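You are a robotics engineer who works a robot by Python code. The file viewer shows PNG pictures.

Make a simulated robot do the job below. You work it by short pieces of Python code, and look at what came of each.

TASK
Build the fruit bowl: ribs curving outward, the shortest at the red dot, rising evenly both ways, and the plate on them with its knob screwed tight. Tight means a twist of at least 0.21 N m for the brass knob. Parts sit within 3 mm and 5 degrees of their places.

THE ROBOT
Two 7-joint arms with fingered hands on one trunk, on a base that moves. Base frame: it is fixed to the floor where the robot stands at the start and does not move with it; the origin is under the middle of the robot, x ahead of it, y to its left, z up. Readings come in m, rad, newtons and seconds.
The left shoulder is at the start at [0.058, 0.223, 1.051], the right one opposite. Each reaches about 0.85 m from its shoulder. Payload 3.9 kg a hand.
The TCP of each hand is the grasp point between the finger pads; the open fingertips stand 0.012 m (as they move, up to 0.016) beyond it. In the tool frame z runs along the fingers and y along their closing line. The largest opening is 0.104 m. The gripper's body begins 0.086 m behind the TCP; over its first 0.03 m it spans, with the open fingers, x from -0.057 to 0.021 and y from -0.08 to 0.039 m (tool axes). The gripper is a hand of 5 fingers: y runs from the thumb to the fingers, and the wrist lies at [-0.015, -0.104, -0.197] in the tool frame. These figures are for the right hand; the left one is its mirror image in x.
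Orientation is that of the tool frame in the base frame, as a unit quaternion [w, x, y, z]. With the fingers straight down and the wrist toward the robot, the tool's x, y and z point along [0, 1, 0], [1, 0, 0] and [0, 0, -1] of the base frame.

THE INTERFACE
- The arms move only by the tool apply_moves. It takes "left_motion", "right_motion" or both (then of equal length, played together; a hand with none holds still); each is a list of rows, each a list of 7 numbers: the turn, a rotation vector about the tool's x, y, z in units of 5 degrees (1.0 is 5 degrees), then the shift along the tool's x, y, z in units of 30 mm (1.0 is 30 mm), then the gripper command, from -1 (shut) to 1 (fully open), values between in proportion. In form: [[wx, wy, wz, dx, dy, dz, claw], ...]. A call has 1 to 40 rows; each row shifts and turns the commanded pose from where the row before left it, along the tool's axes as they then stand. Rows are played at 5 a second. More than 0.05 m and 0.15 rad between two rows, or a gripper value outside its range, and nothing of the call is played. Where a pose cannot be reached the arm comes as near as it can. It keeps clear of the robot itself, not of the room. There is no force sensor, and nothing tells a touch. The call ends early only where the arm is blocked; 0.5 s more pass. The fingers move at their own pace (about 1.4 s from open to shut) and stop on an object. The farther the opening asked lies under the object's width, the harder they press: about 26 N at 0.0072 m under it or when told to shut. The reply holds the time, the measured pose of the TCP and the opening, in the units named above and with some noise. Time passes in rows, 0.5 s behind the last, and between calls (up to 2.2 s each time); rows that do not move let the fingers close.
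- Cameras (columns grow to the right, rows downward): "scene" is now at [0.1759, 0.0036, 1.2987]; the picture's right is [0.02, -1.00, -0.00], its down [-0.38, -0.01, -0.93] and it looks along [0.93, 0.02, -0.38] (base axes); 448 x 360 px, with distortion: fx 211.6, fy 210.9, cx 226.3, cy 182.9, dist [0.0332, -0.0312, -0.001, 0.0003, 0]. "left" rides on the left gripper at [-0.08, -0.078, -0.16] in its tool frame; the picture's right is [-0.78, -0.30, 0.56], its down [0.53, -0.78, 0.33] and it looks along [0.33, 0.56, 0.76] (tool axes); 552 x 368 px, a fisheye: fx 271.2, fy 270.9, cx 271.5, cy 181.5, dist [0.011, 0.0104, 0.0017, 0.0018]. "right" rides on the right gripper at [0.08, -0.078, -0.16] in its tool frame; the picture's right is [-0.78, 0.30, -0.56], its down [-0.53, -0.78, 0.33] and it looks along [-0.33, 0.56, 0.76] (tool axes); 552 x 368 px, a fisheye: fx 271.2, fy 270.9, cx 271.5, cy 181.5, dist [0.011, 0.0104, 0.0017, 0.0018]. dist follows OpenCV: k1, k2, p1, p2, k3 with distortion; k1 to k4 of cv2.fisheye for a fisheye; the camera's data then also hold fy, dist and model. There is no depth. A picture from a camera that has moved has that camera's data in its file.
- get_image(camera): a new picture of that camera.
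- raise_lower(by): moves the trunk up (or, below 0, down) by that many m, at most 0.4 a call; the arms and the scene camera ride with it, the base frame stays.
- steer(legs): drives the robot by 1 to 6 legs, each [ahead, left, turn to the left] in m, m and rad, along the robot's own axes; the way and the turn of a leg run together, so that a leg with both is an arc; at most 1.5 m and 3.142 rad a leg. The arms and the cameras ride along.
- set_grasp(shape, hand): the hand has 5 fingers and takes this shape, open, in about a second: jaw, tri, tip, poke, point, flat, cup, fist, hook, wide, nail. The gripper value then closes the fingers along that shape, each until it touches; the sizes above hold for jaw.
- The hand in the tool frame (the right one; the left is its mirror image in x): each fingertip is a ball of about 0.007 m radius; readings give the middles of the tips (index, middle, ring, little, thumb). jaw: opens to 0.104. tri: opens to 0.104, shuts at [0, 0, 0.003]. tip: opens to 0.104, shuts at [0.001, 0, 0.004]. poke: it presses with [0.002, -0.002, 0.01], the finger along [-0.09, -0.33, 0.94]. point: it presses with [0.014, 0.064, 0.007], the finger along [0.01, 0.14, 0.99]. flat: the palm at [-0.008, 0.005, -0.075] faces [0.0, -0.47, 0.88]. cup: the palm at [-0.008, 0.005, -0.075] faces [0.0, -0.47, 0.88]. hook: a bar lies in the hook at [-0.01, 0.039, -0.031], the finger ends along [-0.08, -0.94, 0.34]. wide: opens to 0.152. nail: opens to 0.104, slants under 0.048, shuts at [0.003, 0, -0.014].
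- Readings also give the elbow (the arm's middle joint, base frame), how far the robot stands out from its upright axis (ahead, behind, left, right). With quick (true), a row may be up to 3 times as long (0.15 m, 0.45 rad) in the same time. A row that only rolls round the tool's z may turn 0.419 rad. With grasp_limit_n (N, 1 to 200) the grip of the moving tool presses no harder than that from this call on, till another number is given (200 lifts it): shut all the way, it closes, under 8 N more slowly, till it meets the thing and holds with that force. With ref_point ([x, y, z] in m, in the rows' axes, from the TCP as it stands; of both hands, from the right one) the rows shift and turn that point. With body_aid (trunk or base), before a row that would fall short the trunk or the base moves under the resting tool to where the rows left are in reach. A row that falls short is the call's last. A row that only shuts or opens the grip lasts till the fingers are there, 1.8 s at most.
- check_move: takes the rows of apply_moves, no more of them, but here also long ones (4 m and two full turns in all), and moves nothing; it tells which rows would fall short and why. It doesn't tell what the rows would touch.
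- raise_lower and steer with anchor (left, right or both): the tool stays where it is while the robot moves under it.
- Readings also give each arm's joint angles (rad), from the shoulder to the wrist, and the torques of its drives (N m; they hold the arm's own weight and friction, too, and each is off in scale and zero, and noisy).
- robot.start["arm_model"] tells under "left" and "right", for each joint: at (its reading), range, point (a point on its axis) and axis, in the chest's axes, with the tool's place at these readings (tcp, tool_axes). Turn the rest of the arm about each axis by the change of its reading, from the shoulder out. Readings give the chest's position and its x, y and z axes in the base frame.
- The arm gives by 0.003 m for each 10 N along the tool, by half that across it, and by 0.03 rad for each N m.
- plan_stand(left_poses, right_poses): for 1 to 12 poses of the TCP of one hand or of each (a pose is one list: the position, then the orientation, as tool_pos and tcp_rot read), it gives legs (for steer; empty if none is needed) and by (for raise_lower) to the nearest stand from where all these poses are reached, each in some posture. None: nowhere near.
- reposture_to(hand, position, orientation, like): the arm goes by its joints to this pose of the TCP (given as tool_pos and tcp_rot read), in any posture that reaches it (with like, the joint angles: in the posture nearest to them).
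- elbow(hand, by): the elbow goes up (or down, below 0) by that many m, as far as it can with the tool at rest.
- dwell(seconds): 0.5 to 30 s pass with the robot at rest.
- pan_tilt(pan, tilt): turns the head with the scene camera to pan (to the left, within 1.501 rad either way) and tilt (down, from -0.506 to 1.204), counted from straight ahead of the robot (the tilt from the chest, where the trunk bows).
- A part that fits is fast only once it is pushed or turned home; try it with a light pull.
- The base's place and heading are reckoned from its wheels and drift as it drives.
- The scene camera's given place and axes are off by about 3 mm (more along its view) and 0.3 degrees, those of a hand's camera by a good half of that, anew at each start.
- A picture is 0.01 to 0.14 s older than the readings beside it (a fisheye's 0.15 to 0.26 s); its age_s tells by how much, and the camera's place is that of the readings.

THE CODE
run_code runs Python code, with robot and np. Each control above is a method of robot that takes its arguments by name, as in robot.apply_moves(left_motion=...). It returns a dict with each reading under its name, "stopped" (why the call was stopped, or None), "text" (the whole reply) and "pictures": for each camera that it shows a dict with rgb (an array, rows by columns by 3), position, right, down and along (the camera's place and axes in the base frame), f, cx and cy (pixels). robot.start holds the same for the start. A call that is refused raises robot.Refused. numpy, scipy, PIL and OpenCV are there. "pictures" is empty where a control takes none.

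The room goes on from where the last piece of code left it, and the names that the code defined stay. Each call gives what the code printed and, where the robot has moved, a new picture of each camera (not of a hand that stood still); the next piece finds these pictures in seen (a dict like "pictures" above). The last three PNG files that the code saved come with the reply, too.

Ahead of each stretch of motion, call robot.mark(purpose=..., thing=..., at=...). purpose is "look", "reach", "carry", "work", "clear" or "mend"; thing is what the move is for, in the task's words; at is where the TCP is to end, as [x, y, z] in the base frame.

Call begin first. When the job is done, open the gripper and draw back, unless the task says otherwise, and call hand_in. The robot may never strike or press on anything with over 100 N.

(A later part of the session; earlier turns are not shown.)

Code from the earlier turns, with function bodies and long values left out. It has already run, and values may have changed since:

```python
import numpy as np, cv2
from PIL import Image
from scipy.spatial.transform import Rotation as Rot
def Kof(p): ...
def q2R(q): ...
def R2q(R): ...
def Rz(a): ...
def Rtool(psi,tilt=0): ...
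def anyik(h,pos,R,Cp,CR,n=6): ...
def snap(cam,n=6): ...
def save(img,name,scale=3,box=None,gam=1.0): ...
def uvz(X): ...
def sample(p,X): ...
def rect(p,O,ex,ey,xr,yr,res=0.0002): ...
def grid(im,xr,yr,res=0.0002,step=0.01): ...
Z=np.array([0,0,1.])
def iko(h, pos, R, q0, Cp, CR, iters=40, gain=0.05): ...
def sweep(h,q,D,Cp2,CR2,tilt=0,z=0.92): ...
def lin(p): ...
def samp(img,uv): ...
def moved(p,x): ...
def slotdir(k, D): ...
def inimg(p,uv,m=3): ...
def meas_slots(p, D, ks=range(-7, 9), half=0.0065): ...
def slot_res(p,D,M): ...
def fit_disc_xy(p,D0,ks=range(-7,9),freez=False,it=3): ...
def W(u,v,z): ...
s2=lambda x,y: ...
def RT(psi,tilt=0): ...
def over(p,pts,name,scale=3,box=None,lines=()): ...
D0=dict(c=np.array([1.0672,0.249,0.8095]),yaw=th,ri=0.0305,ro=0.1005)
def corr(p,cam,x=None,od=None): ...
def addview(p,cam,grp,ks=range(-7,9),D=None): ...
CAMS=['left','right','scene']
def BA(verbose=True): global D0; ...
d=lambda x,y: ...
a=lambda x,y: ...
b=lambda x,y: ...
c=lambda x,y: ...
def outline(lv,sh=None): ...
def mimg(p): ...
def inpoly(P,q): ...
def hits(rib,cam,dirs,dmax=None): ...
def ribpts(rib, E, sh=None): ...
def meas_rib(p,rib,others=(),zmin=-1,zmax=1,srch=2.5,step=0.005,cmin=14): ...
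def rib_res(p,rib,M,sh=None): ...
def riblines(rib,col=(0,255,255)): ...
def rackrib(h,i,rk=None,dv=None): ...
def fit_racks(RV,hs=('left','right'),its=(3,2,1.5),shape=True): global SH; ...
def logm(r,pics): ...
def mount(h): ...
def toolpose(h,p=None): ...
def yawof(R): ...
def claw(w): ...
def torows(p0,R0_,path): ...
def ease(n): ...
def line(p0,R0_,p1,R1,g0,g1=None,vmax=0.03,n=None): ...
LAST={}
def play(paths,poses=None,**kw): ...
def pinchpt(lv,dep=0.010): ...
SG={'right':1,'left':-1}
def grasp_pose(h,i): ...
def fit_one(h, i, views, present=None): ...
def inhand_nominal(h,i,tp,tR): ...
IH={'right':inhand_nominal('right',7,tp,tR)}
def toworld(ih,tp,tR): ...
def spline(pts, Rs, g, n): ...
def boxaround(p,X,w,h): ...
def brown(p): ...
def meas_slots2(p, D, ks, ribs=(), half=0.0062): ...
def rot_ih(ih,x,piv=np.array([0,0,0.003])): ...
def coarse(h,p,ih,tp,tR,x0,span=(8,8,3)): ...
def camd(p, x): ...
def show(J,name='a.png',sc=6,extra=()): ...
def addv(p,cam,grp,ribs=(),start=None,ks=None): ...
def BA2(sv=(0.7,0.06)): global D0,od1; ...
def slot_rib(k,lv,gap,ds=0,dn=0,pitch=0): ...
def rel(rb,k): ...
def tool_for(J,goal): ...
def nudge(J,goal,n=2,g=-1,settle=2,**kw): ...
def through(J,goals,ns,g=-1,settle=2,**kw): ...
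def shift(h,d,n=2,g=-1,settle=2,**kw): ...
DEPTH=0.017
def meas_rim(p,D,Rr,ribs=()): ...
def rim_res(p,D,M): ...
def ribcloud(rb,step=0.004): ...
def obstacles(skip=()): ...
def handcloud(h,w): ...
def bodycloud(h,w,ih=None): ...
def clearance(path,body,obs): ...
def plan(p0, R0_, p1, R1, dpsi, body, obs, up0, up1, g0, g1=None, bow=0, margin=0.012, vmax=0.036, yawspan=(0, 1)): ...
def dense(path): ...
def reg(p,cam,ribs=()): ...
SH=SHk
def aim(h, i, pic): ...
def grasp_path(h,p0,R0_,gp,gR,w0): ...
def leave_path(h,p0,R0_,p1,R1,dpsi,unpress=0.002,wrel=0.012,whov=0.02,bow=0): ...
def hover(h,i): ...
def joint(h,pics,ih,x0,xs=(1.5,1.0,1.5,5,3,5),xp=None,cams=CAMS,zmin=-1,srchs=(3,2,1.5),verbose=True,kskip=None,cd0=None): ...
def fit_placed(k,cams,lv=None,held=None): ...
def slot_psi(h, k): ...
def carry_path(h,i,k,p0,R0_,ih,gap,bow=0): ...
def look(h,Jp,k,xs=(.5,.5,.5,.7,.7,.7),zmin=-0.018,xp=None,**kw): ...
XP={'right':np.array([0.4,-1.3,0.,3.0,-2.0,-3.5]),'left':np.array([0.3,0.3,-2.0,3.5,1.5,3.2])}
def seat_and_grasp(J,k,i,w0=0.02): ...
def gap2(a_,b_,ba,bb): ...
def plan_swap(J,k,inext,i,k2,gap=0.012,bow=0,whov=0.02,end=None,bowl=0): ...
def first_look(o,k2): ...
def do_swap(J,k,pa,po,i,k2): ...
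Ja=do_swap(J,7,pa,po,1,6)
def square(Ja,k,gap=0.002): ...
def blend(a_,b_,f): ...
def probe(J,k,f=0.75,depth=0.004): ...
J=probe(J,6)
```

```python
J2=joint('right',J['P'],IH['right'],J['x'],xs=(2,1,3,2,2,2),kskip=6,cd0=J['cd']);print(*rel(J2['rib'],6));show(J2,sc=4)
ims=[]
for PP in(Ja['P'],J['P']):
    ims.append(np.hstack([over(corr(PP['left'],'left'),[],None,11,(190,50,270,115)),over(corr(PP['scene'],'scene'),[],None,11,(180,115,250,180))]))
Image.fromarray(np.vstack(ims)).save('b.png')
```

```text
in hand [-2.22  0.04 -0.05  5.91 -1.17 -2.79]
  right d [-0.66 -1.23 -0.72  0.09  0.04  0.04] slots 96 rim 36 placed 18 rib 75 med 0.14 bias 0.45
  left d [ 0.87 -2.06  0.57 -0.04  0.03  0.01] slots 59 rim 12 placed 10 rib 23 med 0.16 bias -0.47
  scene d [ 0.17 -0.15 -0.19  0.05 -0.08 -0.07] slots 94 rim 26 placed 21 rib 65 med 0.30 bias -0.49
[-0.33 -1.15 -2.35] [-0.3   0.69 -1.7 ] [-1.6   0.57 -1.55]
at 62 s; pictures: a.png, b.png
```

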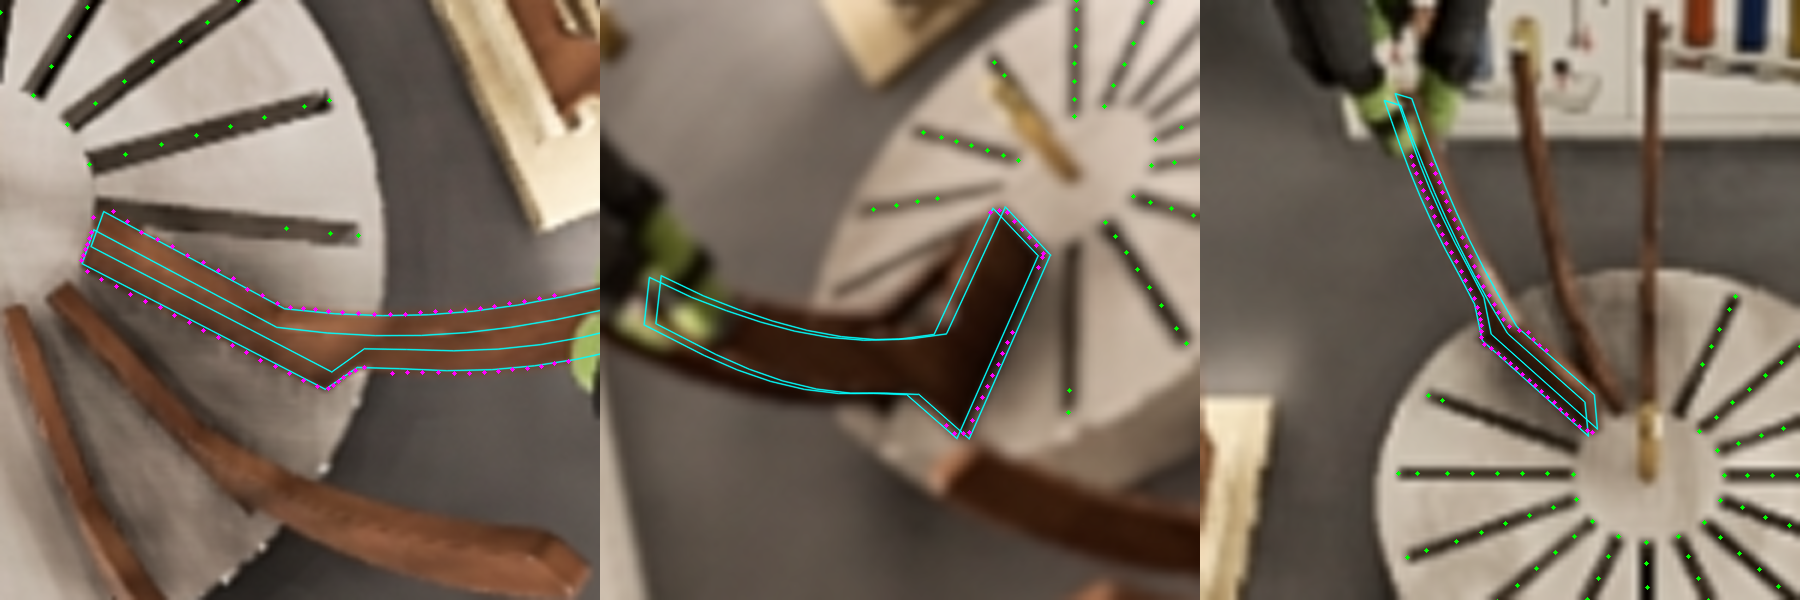

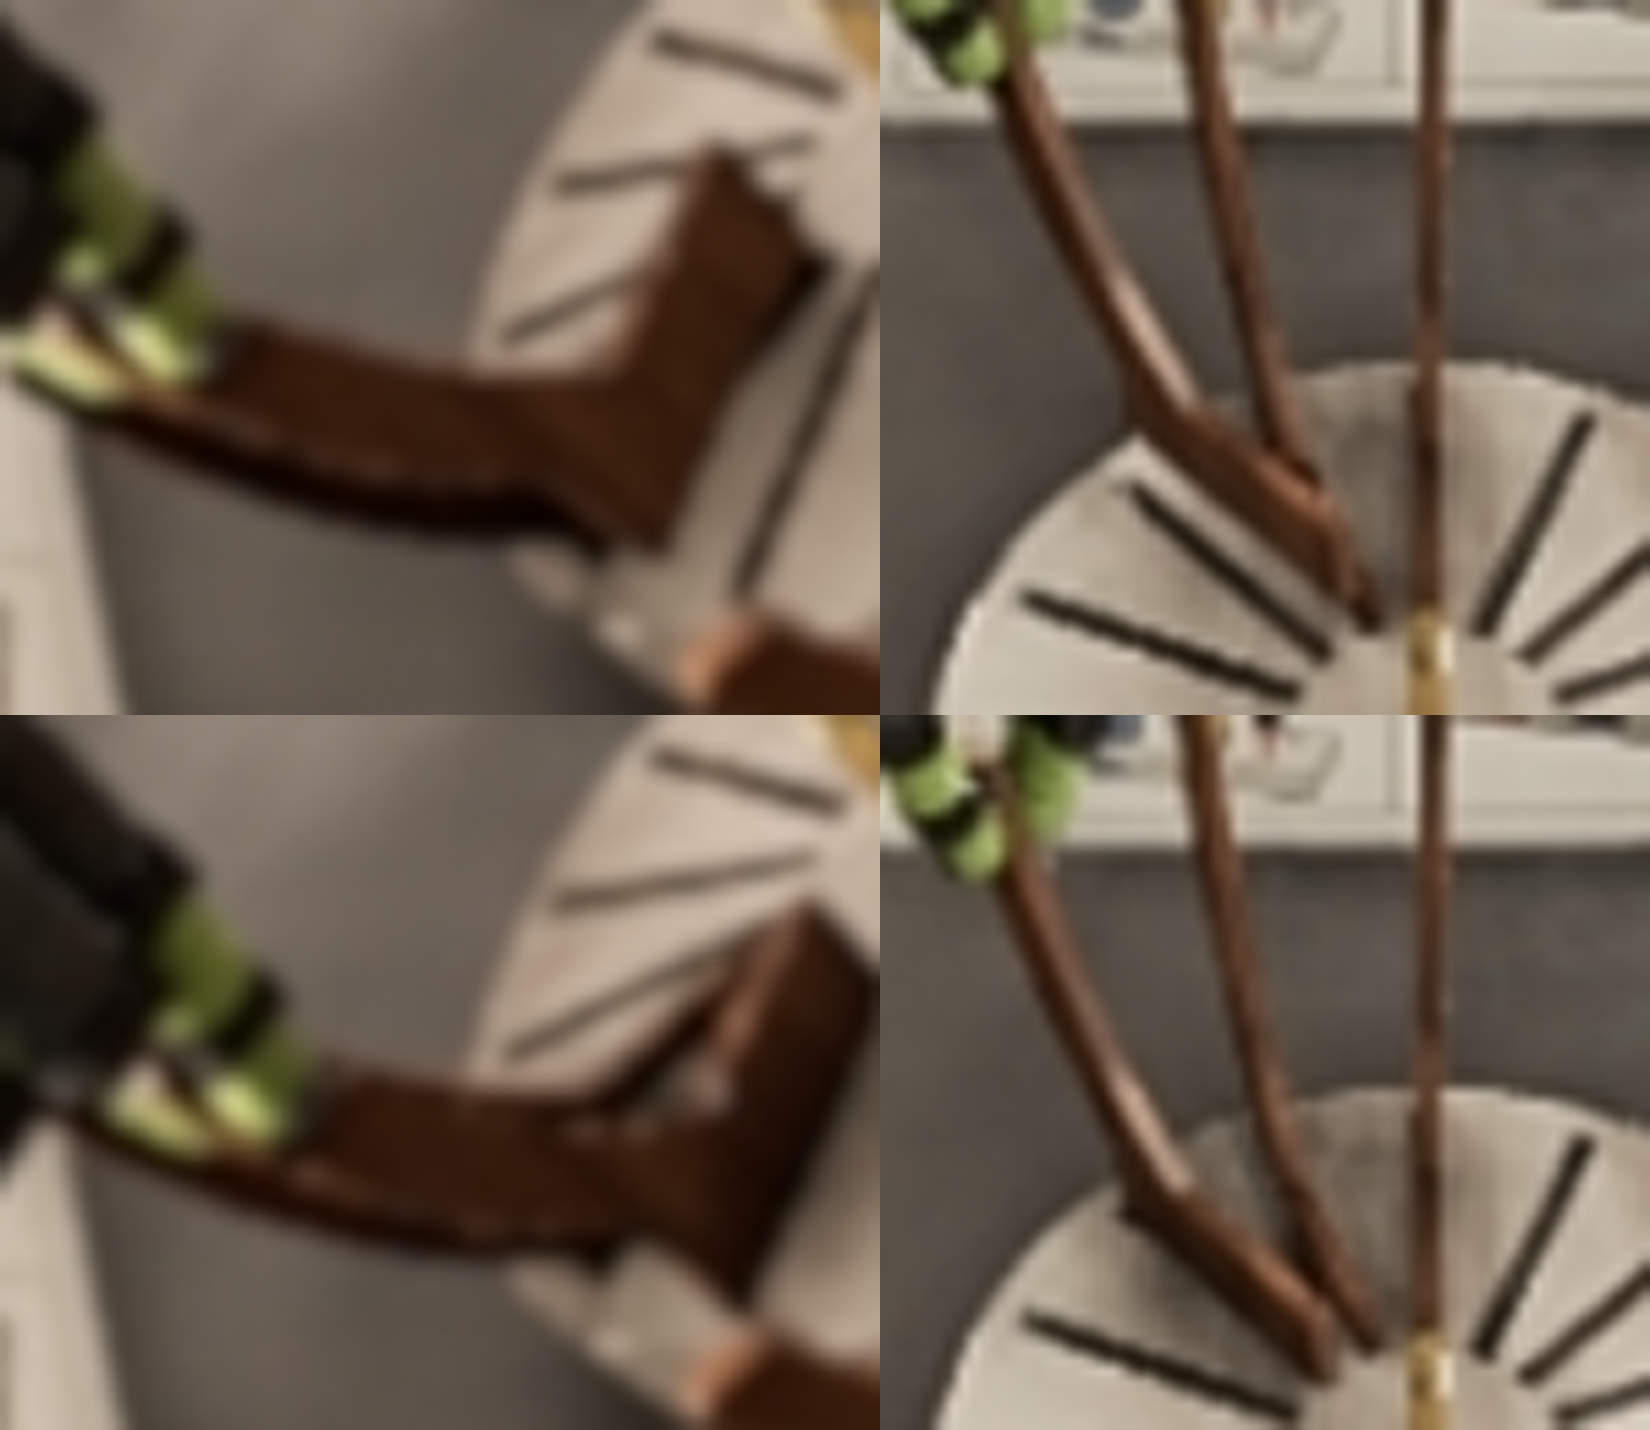

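```python
_meas_rib=meas_rib if '_meas_rib' not in globals() else _meas_rib
def meas_rib(p,rib,others=(),**kw):
    M=_meas_rib(p,rib,others,**kw)
    if not len(M):return M
    if 'rg' not in p: p['rg']=np.asarray(p['rgb'][...,0],float)-p['rgb'][...,1]
    s=np.array([-2,-1.25,-0.5,0.75,1.5,3.5,4.5]);q=samp(p['rg'],M[:,None,3:5]+s[None,:,None]*M[:,None,5:7])
    inn=q[:,:3].max(1);far=q[:,5:].min(1)
    bad=(q[:,3]>far+0.62*(inn-far)+2)|(q[:,4]>far+0.4*(inn-far)+2)
    return M[~bad]
Jn=joint('right',Ja['P'],IH['right'],Ja['x'],xs=(1.5,1,1.5,3,3,3),xp=XP['right'],cd0=Ja['cd']);print(*rel(Jn['rib'],6))
Jn=joint('right',Ja['P'],IH['right'],Jn['x'],xs=(1.5,1,1.5,3,3,3),xp=XP['right'],cd0=Jn['cd']);print(*rel(Jn['rib'],6));show(Jn,'b.png',sc=4)
J2=joint('right',J['P'],IH['right'],J2['x']+(Jn['x']-Ja['x']),xs=(2,1,3,2,2,2),kskip=6,cd0=J['cd']);print(*rel(J2['rib'],6));show(J2,sc=4)
```

```text
in hand [-0.74 -1.79 -1.91  4.4  -2.32 -4.21]
  right d [-0.96 -0.38 -0.75  0.17  0.01 -0.08] slots 97 rim 39 placed 19 rib 73 med 0.08 bias 0.33
  left d [ 0.91 -1.66  0.65  0.02  0.   -0.  ] slots 70 rim 13 placed 3 rib 13 med 0.27 bias -0.19
  scene d [-0.07  0.04  0.01 -0.   -0.01  0.06] slots 106 rim 27 placed 16 rib 42 med 0.10 bias -0.05
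[ 1.54 -6.72 13.58] [ 1.54 -7.13 13.45] [-1.5  -0.12  0.34]
in hand [-0.74 -1.79 -1.92  4.4  -2.32 -4.21]
  right d [-0.96 -0.38 -0.75  0.17  0.01 -0.08] slots 97 rim 39 placed 19 rib 73 med 0.08 bias 0.33
  left d [ 0.91 -1.66  0.65  0.02  0.   -0.  ] slots 70 rim 13 placed 3 rib 13 med 0.27 bias -0.19
  scene d [-0.07  0.04  0.01 -0.   -0.01  0.06] slots 106 rim 27 placed 16 rib 42 med 0.10 bias -0.05
[ 1.54 -6.72 13.59] [ 1.54 -7.13 13.46] [-1.5  -0.11  0.34]
in hand [-1.11 -0.86 -1.36  5.55 -1.79 -2.65]
  right d [-0.64 -1.26 -0.71  0.15  0.07  0.02] slots 95 rim 36 placed 18 rib 75 med 0.13 bias 0.44
  left d [ 0.94 -1.82  0.77  0.01  0.01 -0.01] slots 59 rim 12 placed 4 rib 22 med 0.20 bias -0.37
  scene d [-0.05  0.03 -0.    0.01 -0.03  0.01] slots 94 rim 26 placed 18 rib 45 med 0.08 bias -0.04
[-0.31 -1.47 -1.38] [-0.28  0.59 -1.47] [-1.2  -0.06 -1.74]
at 62 s; pictures: b.png, a.png
```

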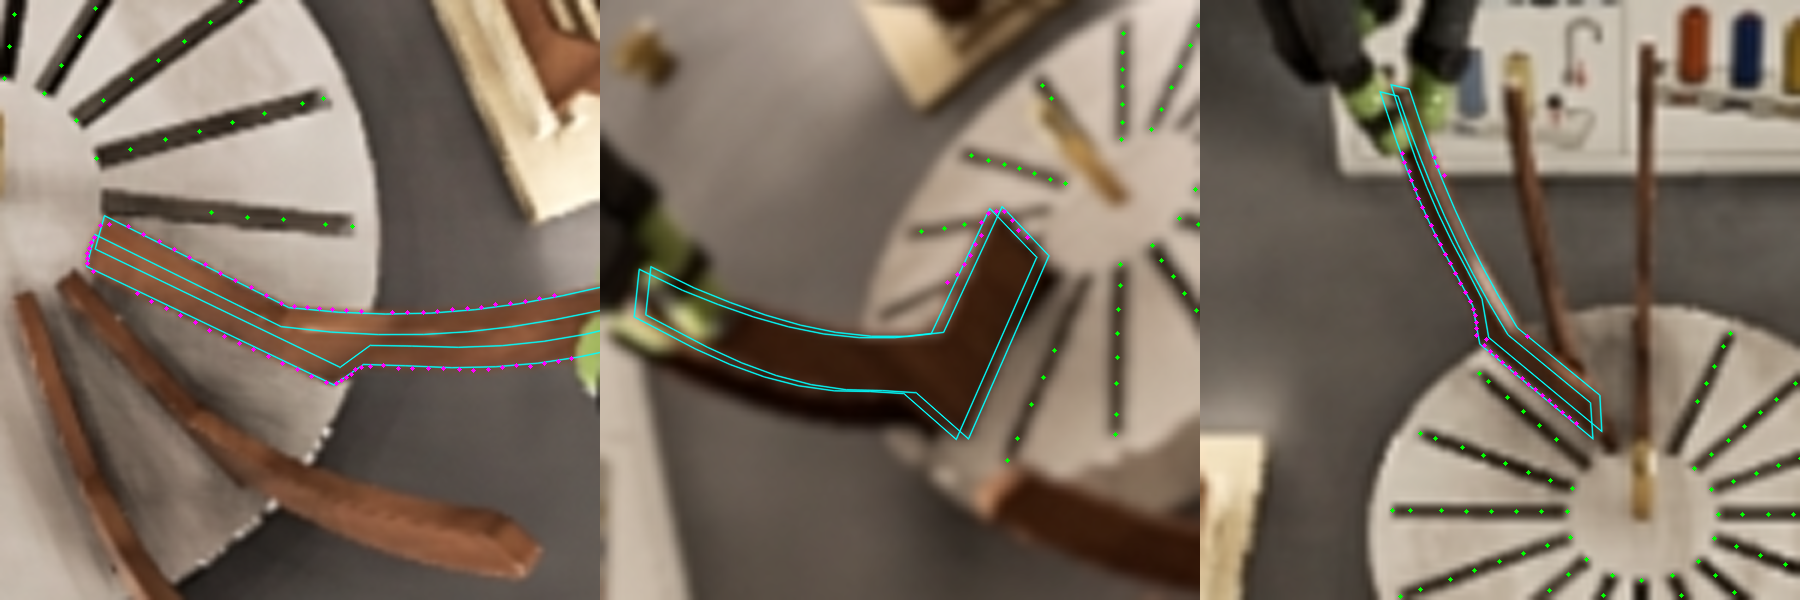

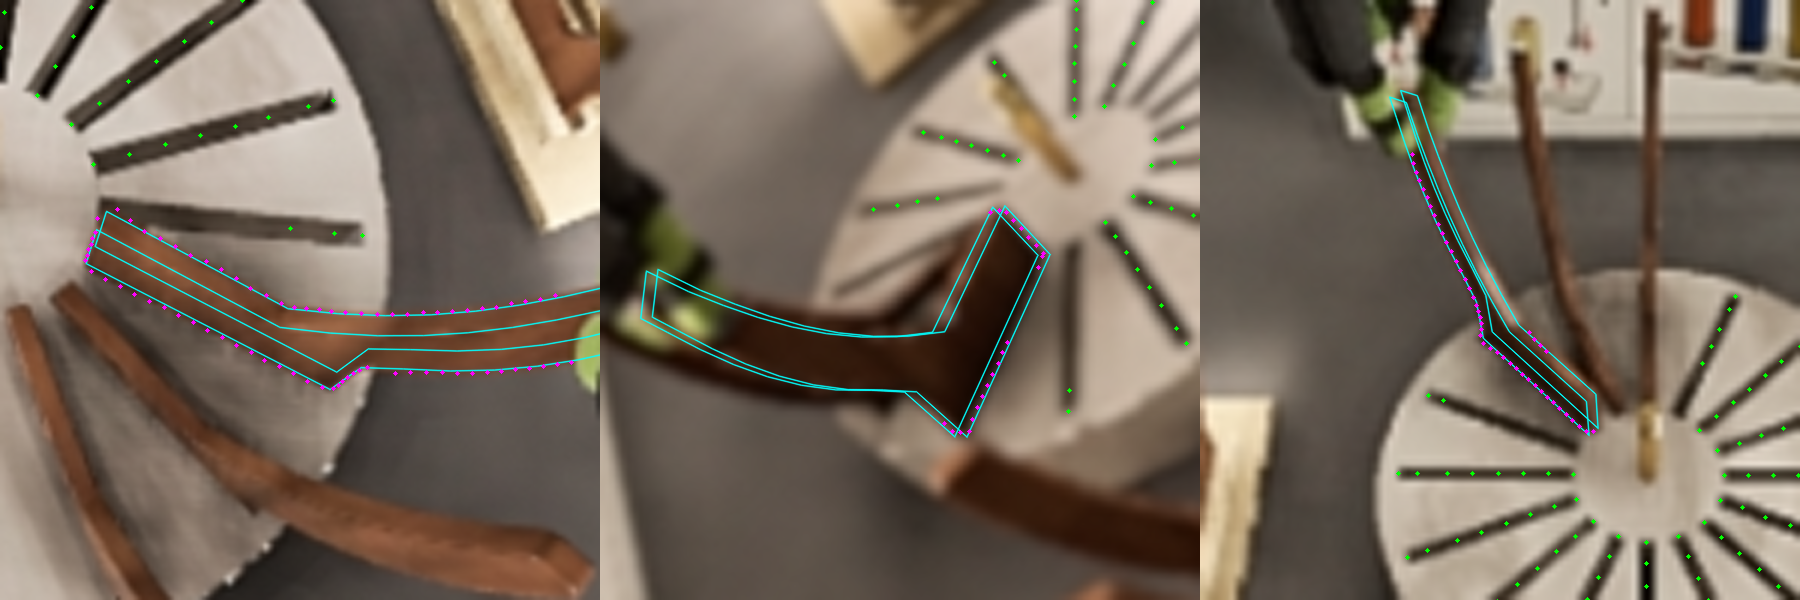

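```python
def free_rib(J,x):
    d=J['cd'][J['h']];Q=Rot.from_rotvec(np.radians(d[3:])).as_matrix()
    return toworld(rot_ih(IH[J['h']],x),D0['c']+Q@(J['tp']-D0['c'])+d[:3]*1e-3,Q@J['tR'])
print('free',*rel(free_rib(J2,Jn['x']),6));print('now',*rel(J2['rib'],6))
print(LAST['r']['right_fingertips'],LAST['r']['right_width'])
p=J2['cams']['right'];e,n=slotdir(6,D0)
sl_=[(np.array([D0['c']+a_*e+b_*n for a_,b_ in((D0['ri'],-.003),(D0['ro'],-.003),(D0['ro'],.003),(D0['ri'],.003),(D0['ri'],-.003))]),(255,255,0))]
im1=over(p,[],None,14,(115,200,205,260),sl_);im2=over(p,[],None,14,(115,200,205,260))
Image.fromarray(np.vstack([im1,im2])).save('a.png')
```

```text
free [ 0.45 -0.98 -1.18] [ 0.45 -0.73 -1.99] [-0.05 -0.69 -0.21]
now [-0.31 -1.47 -1.38] [-0.28  0.59 -1.47] [-1.2  -0.06 -1.74]
[[0.0013, 0.0062, 0.0048], [-0.0081, -0.0016, -0.0575], [-0.0248, -0.0036, -0.0668], [-0.0369, -0.0059, -0.0703], [0.0008, -0.0088, 0.0019]] 0.0017
at 62 s; pictures: a.png
```

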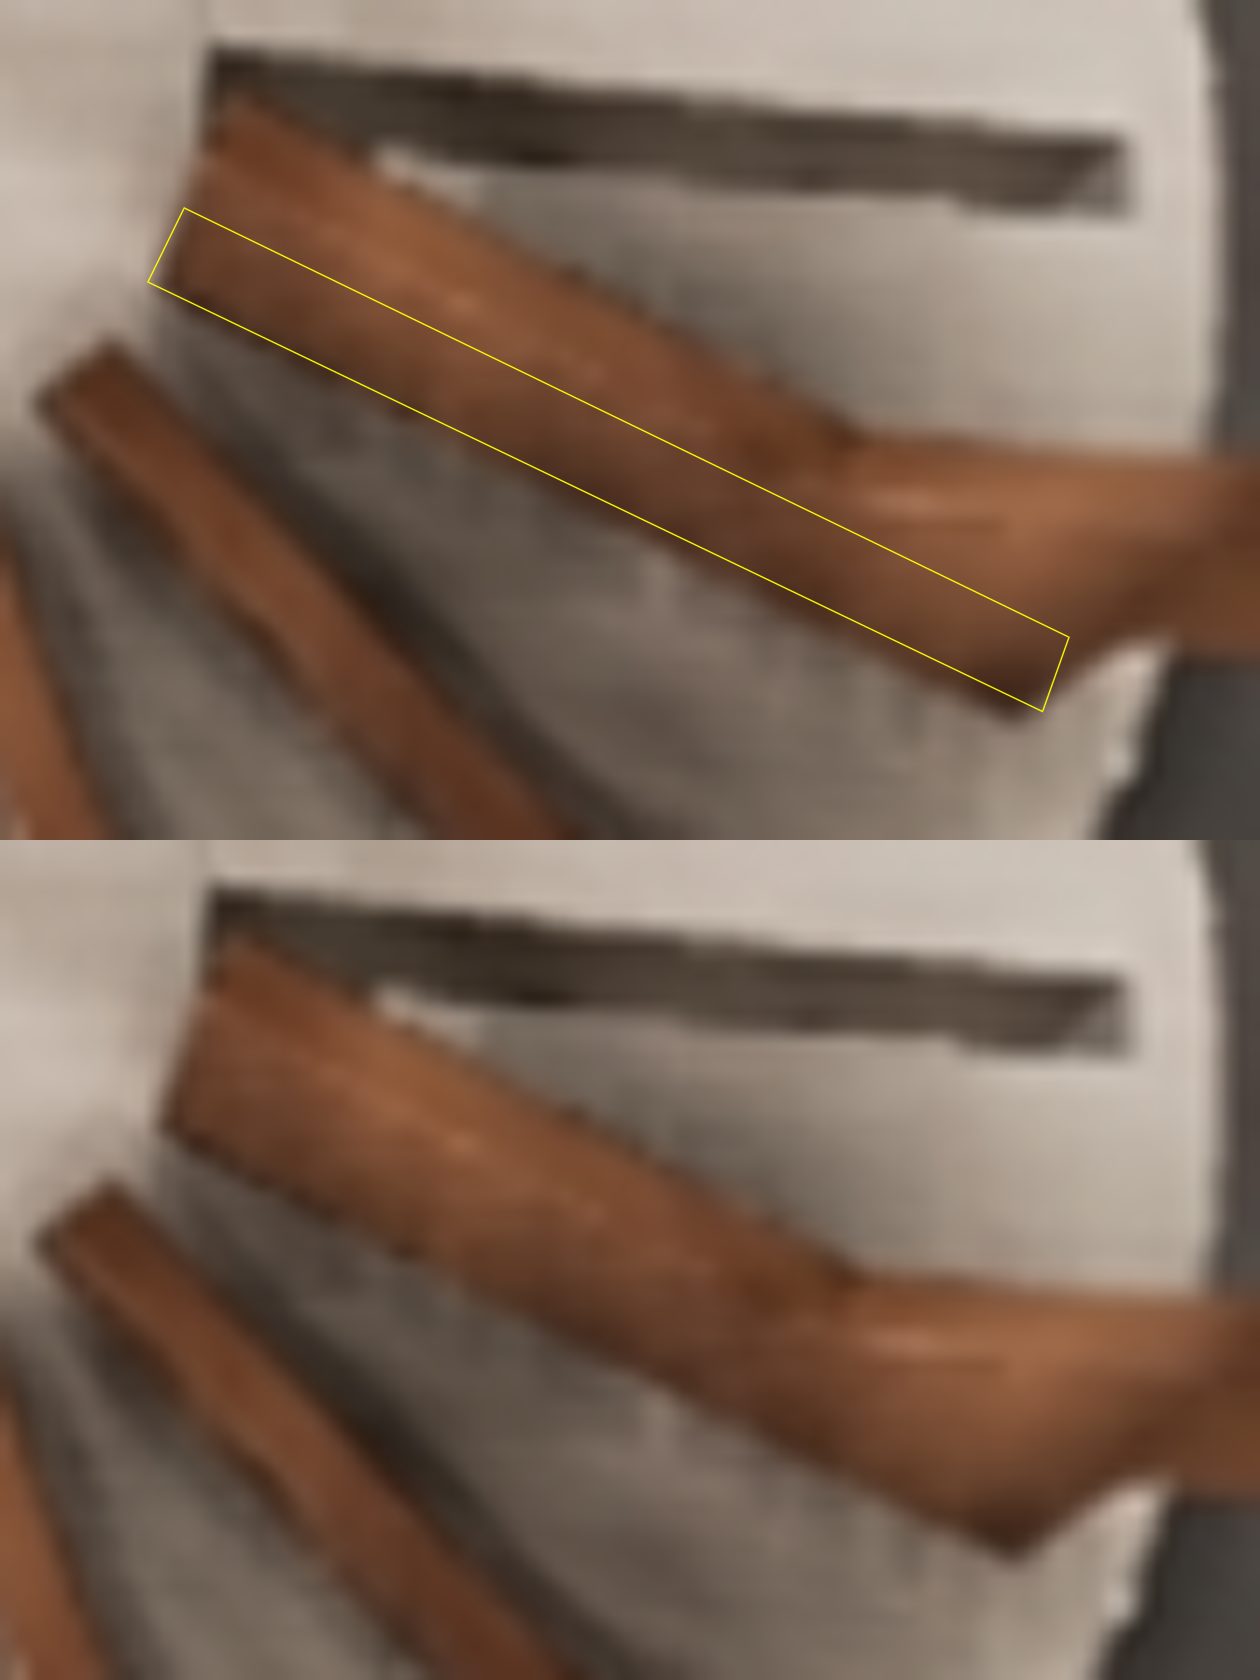

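```python
def toe_rib(h,k,lv,z,ds=0,dn=0,beta=0):   # mm and degrees; dn counts away from the hand's camera
    e,n=slotdir(k,D0);R=np.c_[e,n,Z]@Rot.from_euler('y',-beta,degrees=True).as_matrix();L,hf=SH[:2]*1e-3
    toe=D0['c']+((D0['ri']+D0['ro'])/2-L/2+ds*1e-3)*e+SG[h]*dn*1e-3*n+z*1e-3*Z
    return dict(lv=lv,p=toe+R@[L,0,hf],R=R)
Jf=dict(J2,x=Jn['x'],ih=rot_ih(IH['right'],Jn['x']),rib=free_rib(J2,Jn['x']))
robot.mark(purpose="mend",thing="rib of level 6 off the slot's rim",at=(J2['tp']+0.006*Z).tolist())
r=through(Jf,[dict(Jf['rib'],p=Jf['rib']['p']+0.0035*Z),toe_rib('right',6,6,2.0,1.5,-1.5,3.5)],[1,2])
J=look('right',Jf,6,xs=(1,1,1,1.5,1.5,1.5));show(J,sc=4);print(r['right_fingertips'])
```

```text
right at [ 78.9  84.8 924.1] off mm [-2.12  0.65  0.41] deg [ 0.02  0.31 -0.14] w 0.0017
in hand [-0.37 -1.39 -1.69  5.49 -2.52 -2.25]
  right d [ 1.37 -1.54 -2.01  0.1   0.03  0.03] slots 95 rim 36 placed 18 rib 51 med 0.10 bias 0.33
  left d [ 0.99 -2.42  0.8   0.   -0.01  0.  ] slots 57 rim 12 placed 3 rib 7 med 0.24 bias -0.23
  scene d [-0.01 -0.09  0.    0.04 -0.03  0.01] slots 94 rim 26 placed 17 rib 21 med 0.05 bias 0.03
heel,toe,rot [ 0.94 -1.41  5.13] [1.1  1.05 1.11] [-0.91 -3.38 -2.11]
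[[0.0013, 0.0062, 0.0048], [-0.0081, -0.0016, -0.0575], [-0.0248, -0.0036, -0.0668], [-0.0369, -0.0059, -0.0703], [0.0008, -0.0088, 0.0019]]
at 64 s; pictures: scene, right, a.png
```

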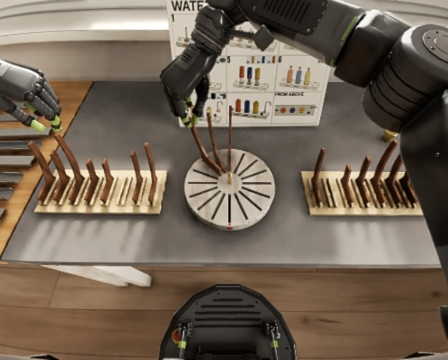

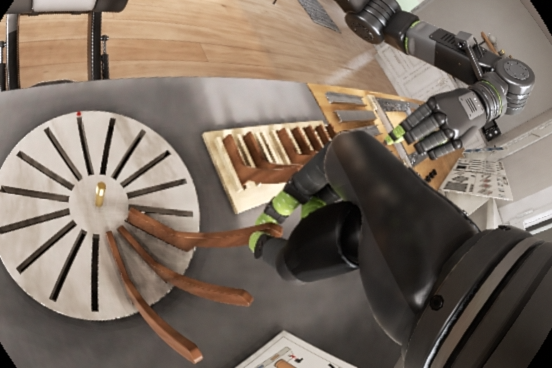

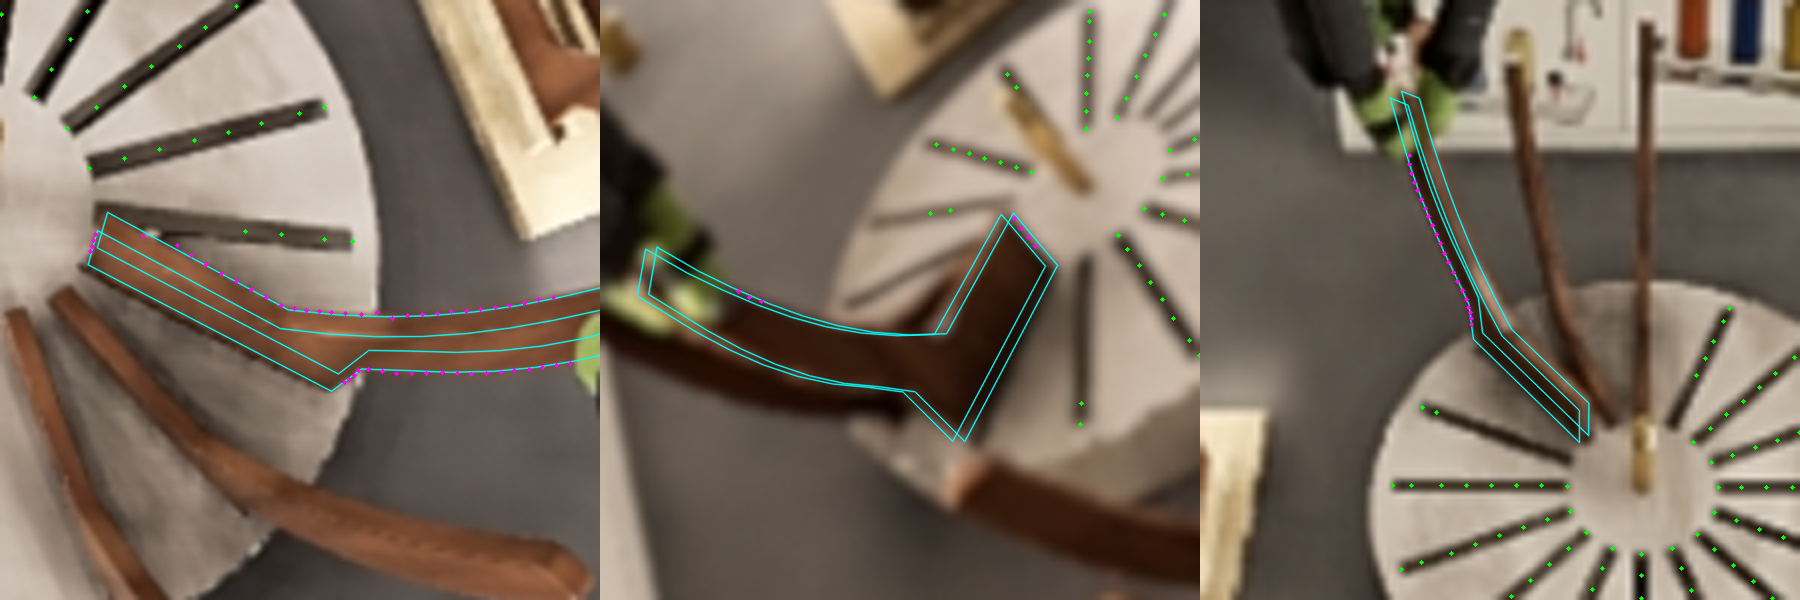

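```python
def dip(J,k,beta=3.5):
    h=J['h'];lv=J['ih']['lv']
    robot.mark(purpose="work",thing="rib of level %d into its slot"%lv,at=tool_for(J,slot_rib(k,lv,-DEPTH))[0].tolist())
    r=through(J,[toe_rib(h,k,lv,1.0,1.5,-1.4,beta),toe_rib(h,k,lv,-1.8,1.3,1.2,beta),toe_rib(h,k,lv,-4.5,0,0.3,1.5)],[2,3,3])
    J2=look(h,J,k,zmin=-0.014,xs=(1,.7,1.5,1.5,2,1.5),verbose=False);print('in hand',np.round(J2['x'],2),'change',np.round(J2['x']-J['x'],1),r[h+'_joint torques'],J2['med'])
    return J2
def mouth(J,k,name='b.png'):
    p=J['cams'][J['h']];e,n=slotdir(k,D0)
    sl_=[(np.array([D0['c']+a_*e+b_*n for a_,b_ in((D0['ri'],-.003),(D0['ro'],-.003),(D0['ro'],.003),(D0['ri'],.003),(D0['ri'],-.003))]),(255,255,0))]
    bx=boxaround(p,D0['c']+0.068*e+0.01*Z,110,76);q=dict(p,rgb=255*(np.clip(p['rgb'],0,255)/255)**0.7)
    Image.fromarray(np.hstack([over(q,[],None,8,bx,sl_),over(q,[],None,8,bx)])).save(name)
J=dip(J,6);mouth(J,6);show(J,sc=4)
```

```text
right at [ 82.4  85.2 916.2] off mm [ 2.36 -1.98  0.58] deg [ 0.02 -0.19  0.25] w 0.0015
heel,toe,rot [-0.77 -0.22 -0.89] [-0.75  0.3  -2.62] [ 0.15 -1.46 -0.44]
in hand [-0.36 -1.4  -2.39  5.28 -2.38 -1.59] change [ 0.  -0.  -0.7 -0.2  0.1  0.7] [16.13, 0.33, 4.98, -0.37, 0.43, -0.21, -0.08] {'right': np.float64(0.14659651846726407), 'left': np.float64(0.46837013189478016), 'scene': np.float64(0.03834119441502898)}
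at 66 s; pictures: scene, right, b.png, a.png
```

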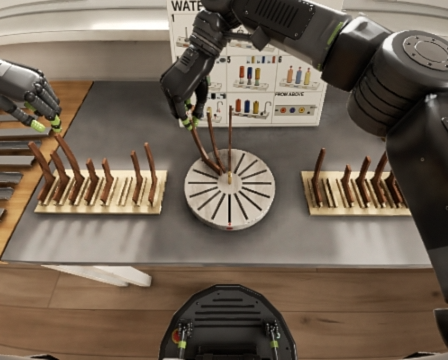

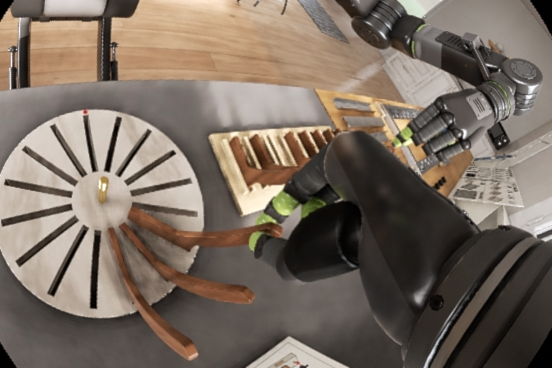

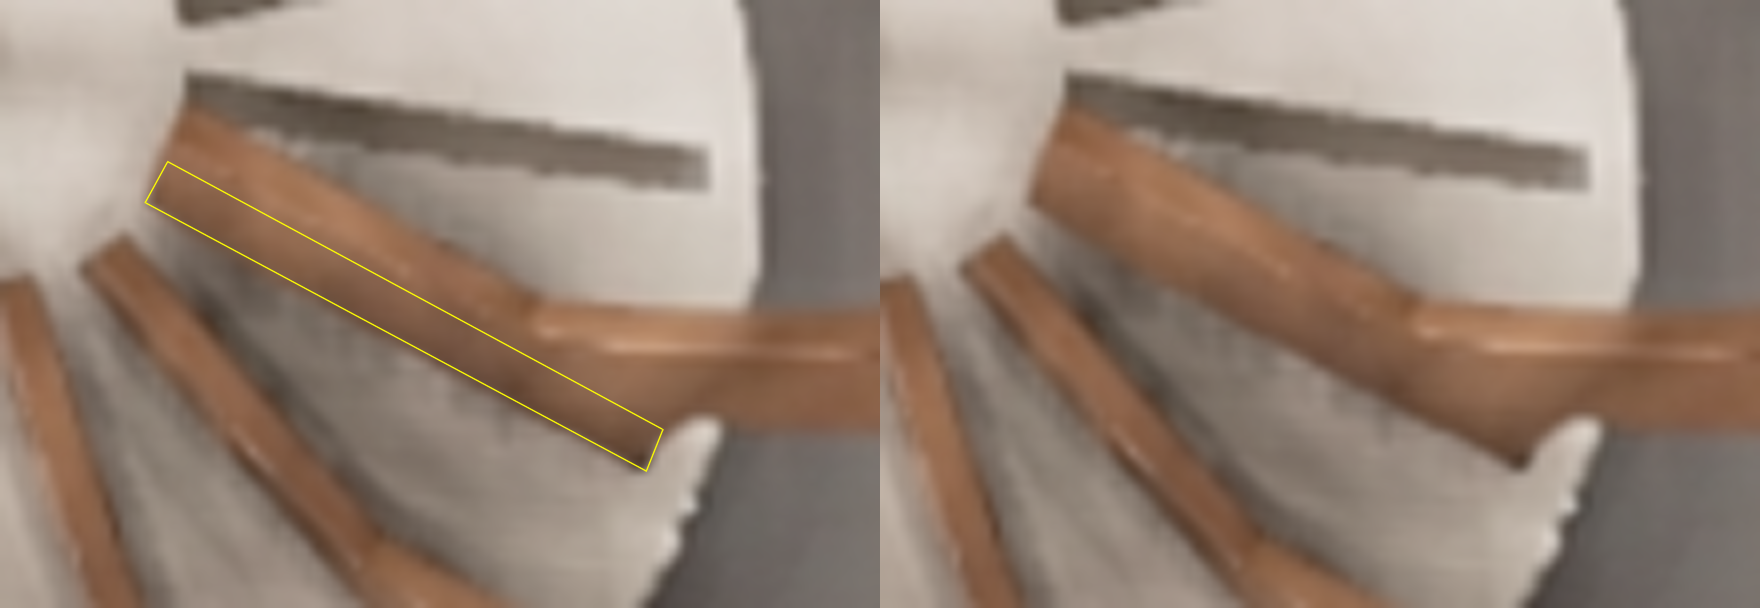

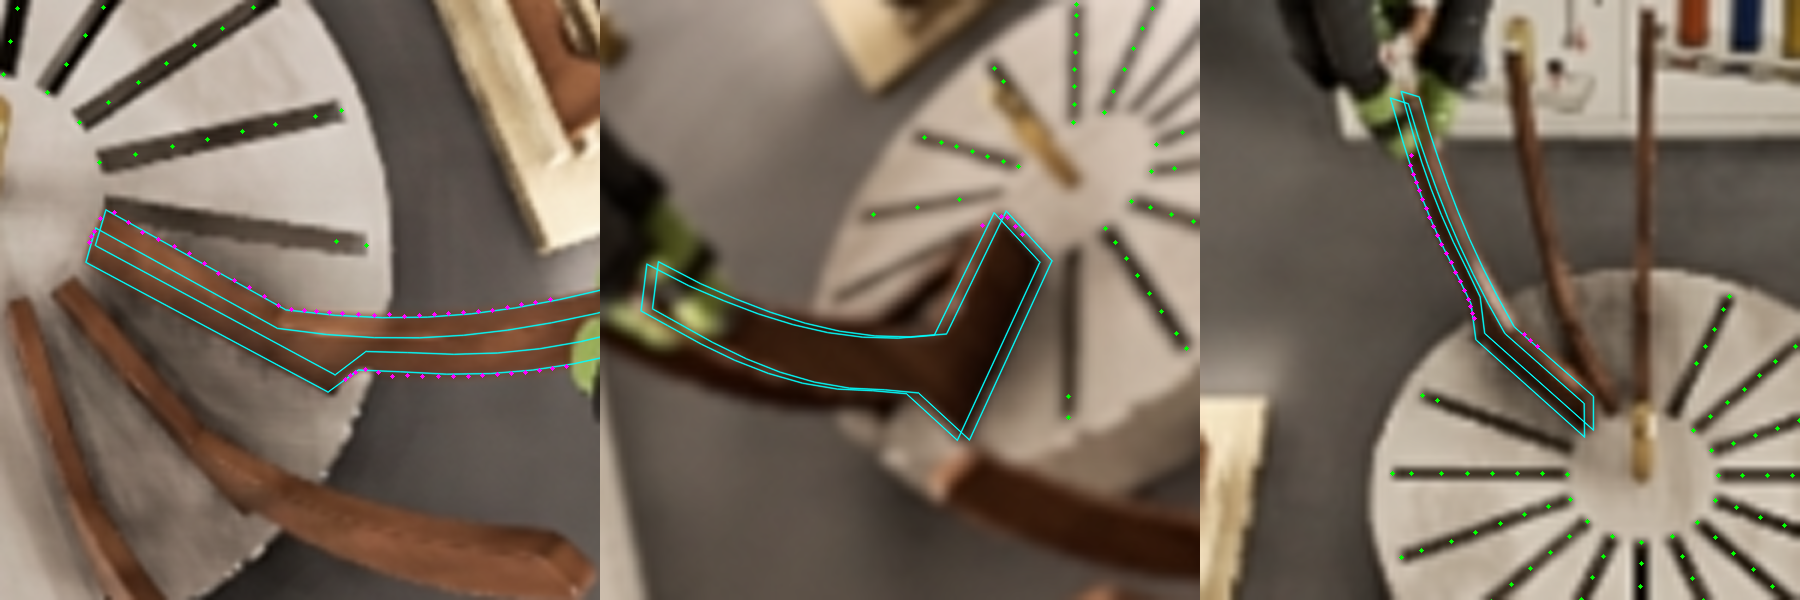

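```python
r=through(J,[toe_rib('right',6,6,-7,0,0,0.3)],[3])
Jp=J;J=look('right',J,6,zmin=-0.012,xs=(1,.7,1.5,1.5,2,1.5));mouth(J,6);print(r['right_joint torques'])
```

```text
right at [ 83.5  89.  909.1] off mm [-0.48  1.27 -0.88] deg [-0.18 -0.12  0.05] w 0.0014
in hand [-0.42 -1.66 -1.82  5.12 -2.02 -1.66]
  right d [-1.21 -0.77 -1.07  0.16  0.13 -0.04] slots 94 rim 36 placed 17 rib 52 med 0.15 bias 0.37
  left d [ 0.95 -1.84  0.72  0.02  0.01 -0.03] slots 61 rim 12 placed 3 rib 5 med 0.48 bias -0.27
  scene d [-0.09  0.03 -0.01  0.04 -0.03  0.01] slots 96 rim 27 placed 16 rib 22 med 0.06 bias -0.01
heel,toe,rot [-0.41  0.84 -7.64] [-0.41  0.74 -7.49] [-0.01  0.13  0.09]
[16.28, -0.1, 4.99, -0.68, 0.43, -0.22, -0.12]
at 67 s; pictures: scene, right, b.png
```

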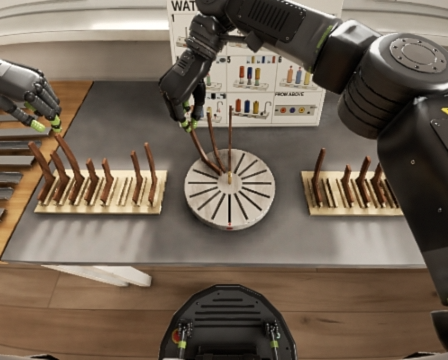

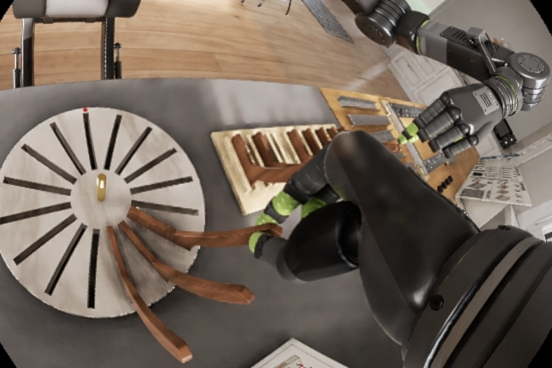

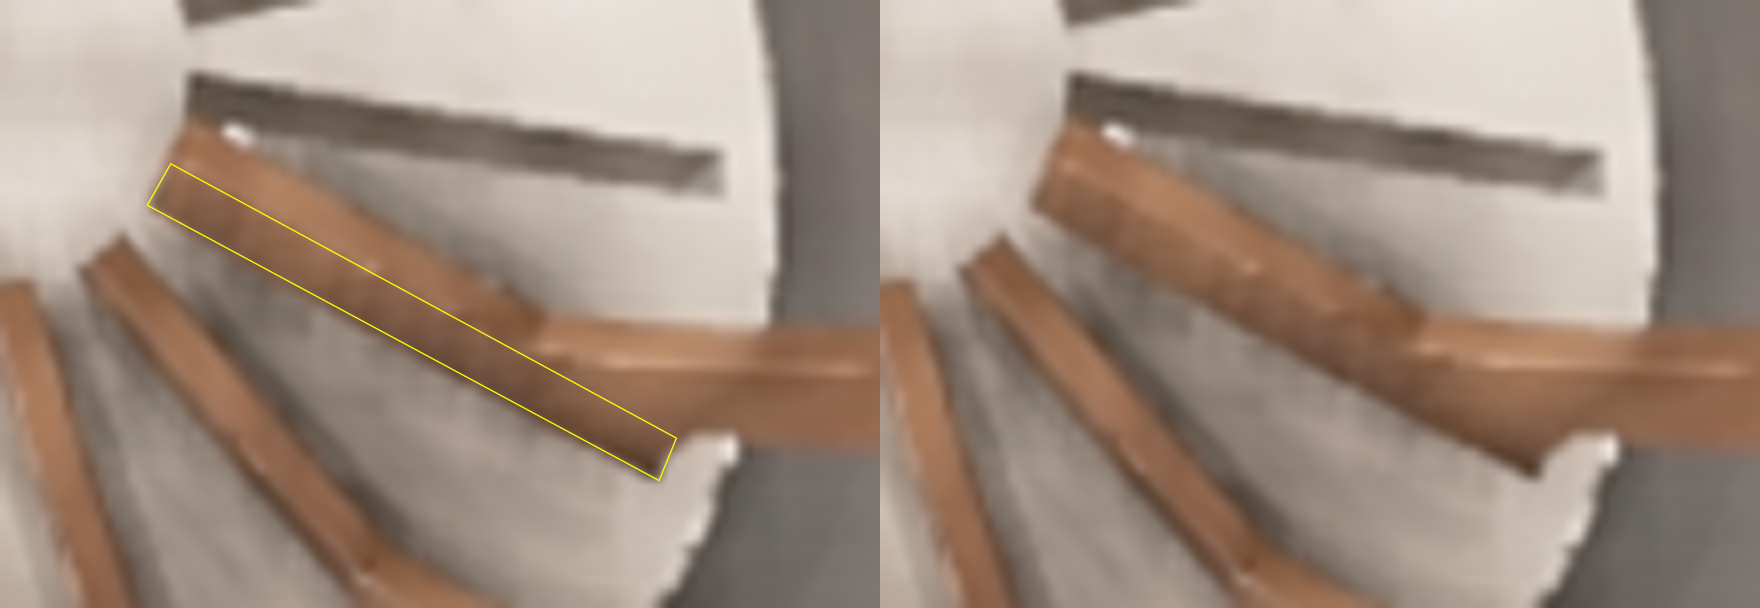

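```python
XP['right']=np.array([0.,-1.6,-1.2,3.7,-2.2,-3.8])
J=seat_and_grasp(J,6,5)
pa,po=plan_swap(J,6,4,5,-7,gap=0.014)
```

```text
aim left 5 [-1.4  -0.26  0.  ] 58 med 0.08
right at [ 83.7  87.8 899. ] off mm [-0.65 -0.7   1.22] deg [-0.1   0.25  0.01] w 0.0015
left at [ 43.7 362.1 906.6] off mm [-0.06  0.7   0.89] deg [ 0.24  0.16 -0.04] w 0.0004
heel,toe,rot [ -0.24   0.83 -17.66] [ -0.24   0.29 -17.33] [0.49 0.28 0.45]
in hand [-0.58 -1.47 -2.61  4.68 -1.86 -2.06] torques [15.41, 0.64, 4.07, -0.06, 0.25, -0.24, -0.07]
tips left [-0.002, 0.0069, 0.0042] [-0.0003, -0.0081, 0.0038] 0.0004
leave rows 19 clear mm 5.5 own 4.5
carry rows 17 top 1.039 clear mm 7.6
delay 0 hands apart mm 108
every row is in reach
at 70 s; pictures: scene, right, left
```

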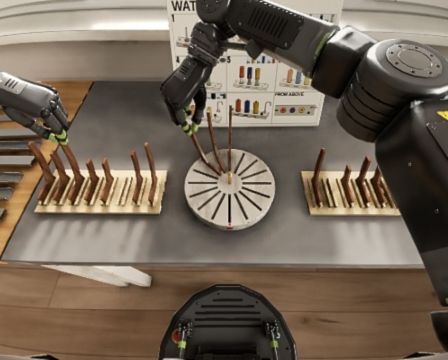

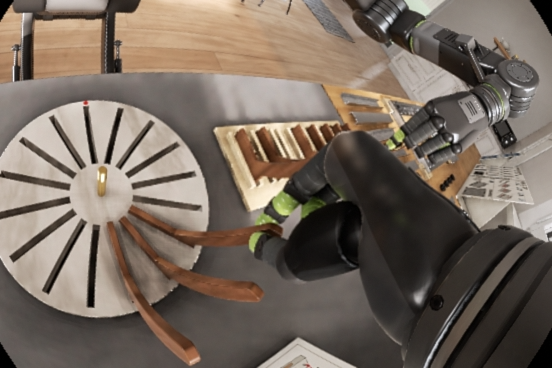

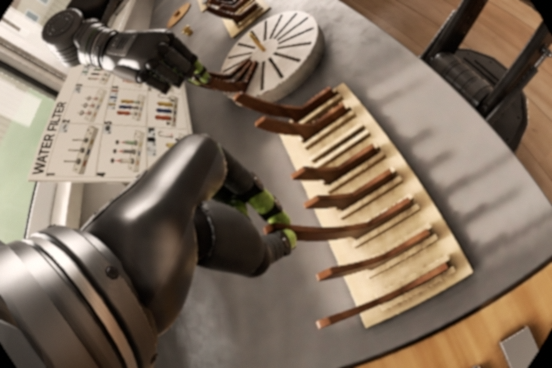

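```python
def carry_path(h,i,k,p0,R0_,ih,gap,bow=0):
    goal=toe_rib(h,k,ih['lv'],gap*1e3,1.5,-1,3.5);R1=goal['R']@ih['R'].T;p1=goal['p']-R1@ih['p']
    body=bodycloud(h,0,ih);obs=obstacles([(h,i)])
    pa=plan(p0,R0_,p1,R1,slot_psi(h,k)-SG[h]*90,body,obs,0.03,0.004,-1.0,bow=bow,margin=0.014)
    print('carry rows',len(pa),'top',round(max(p[0][2] for p in pa),3),'clear mm',np.round(clearance(dense([(p0,R0_,-1)]+pa),body,obs).min()*1e3,1))
    return pa
def first_look(o,k2):
    P={c_:snap(c_,3) for c_ in CAMS};tp,tR=toolpose(o,P[o])
    x0,sc=coarse(o,corr(P[o],o),IH[o],tp,tR,XP[o],(4,7,3));print('coarse',x0,round(sc,2))
    J=joint(o,P,IH[o],x0,xs=(1.2,0.8,1.2,3,3,3),srchs=(3.5,2.5,1.5));print('heel,toe,rot',*rel(J['rib'],k2));return J
pa,po=plan_swap(J,6,4,5,-7,gap=0.013)
Ja=do_swap(J,6,pa,po,5,-7)
```

```text
leave rows 19 clear mm 5.5 own 4.5
carry rows 17 top 1.043 clear mm 7.8
delay 0 hands apart mm 111
every row is in reach
right at [  38.2 -348.6  927.4] off mm [-2.52  0.43 -2.14] deg [ 0.16  0.1  -0.17] w 0.0183
left at [108.2 -46.  943.1] off mm [-0.34  0.86 -1.77] deg [-0.14 -0.18  0.15] w 0.0014
elbows [-0.0415  0.2667  1.0216] [-0.2368 -0.529   1.0794] [1.602, 0.18, -1.033, 1.171, 1.805, -1.545, -0.934]
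coarse [ 0.3  0.3 -2.   4.5  0.   6.2] 0.96
in hand [-0.45 -0.34 -2.7   5.01  0.24  5.14]
  left d [ 0.25 -1.85 -0.43 -0.06  0.1   0.02] slots 91 rim 44 placed 34 rib 74 med 0.05 bias 0.03
  right d [ 0.08 -0.87 -0.46  0.02 -0.04  0.03] slots 78 rim 20 placed 14 rib 14 med 0.21 bias 0.04
  scene d [ 0.03 -0.01 -0.09  0.05 -0.03 -0.02] slots 90 rim 26 placed 19 rib 56 med 0.14 bias -0.10
heel,toe,rot [-1.16  4.51 15.91] [-1.07  6.65 13.05] [ 1.35 -2.43 -1.78]
placed 6 shift [ 0.   0.3 -0.7] turn [-0.2 -0.2  0.3] [49, 60, 32] med 0.12
at 75 s; pictures: scene, right, left, a.png
```

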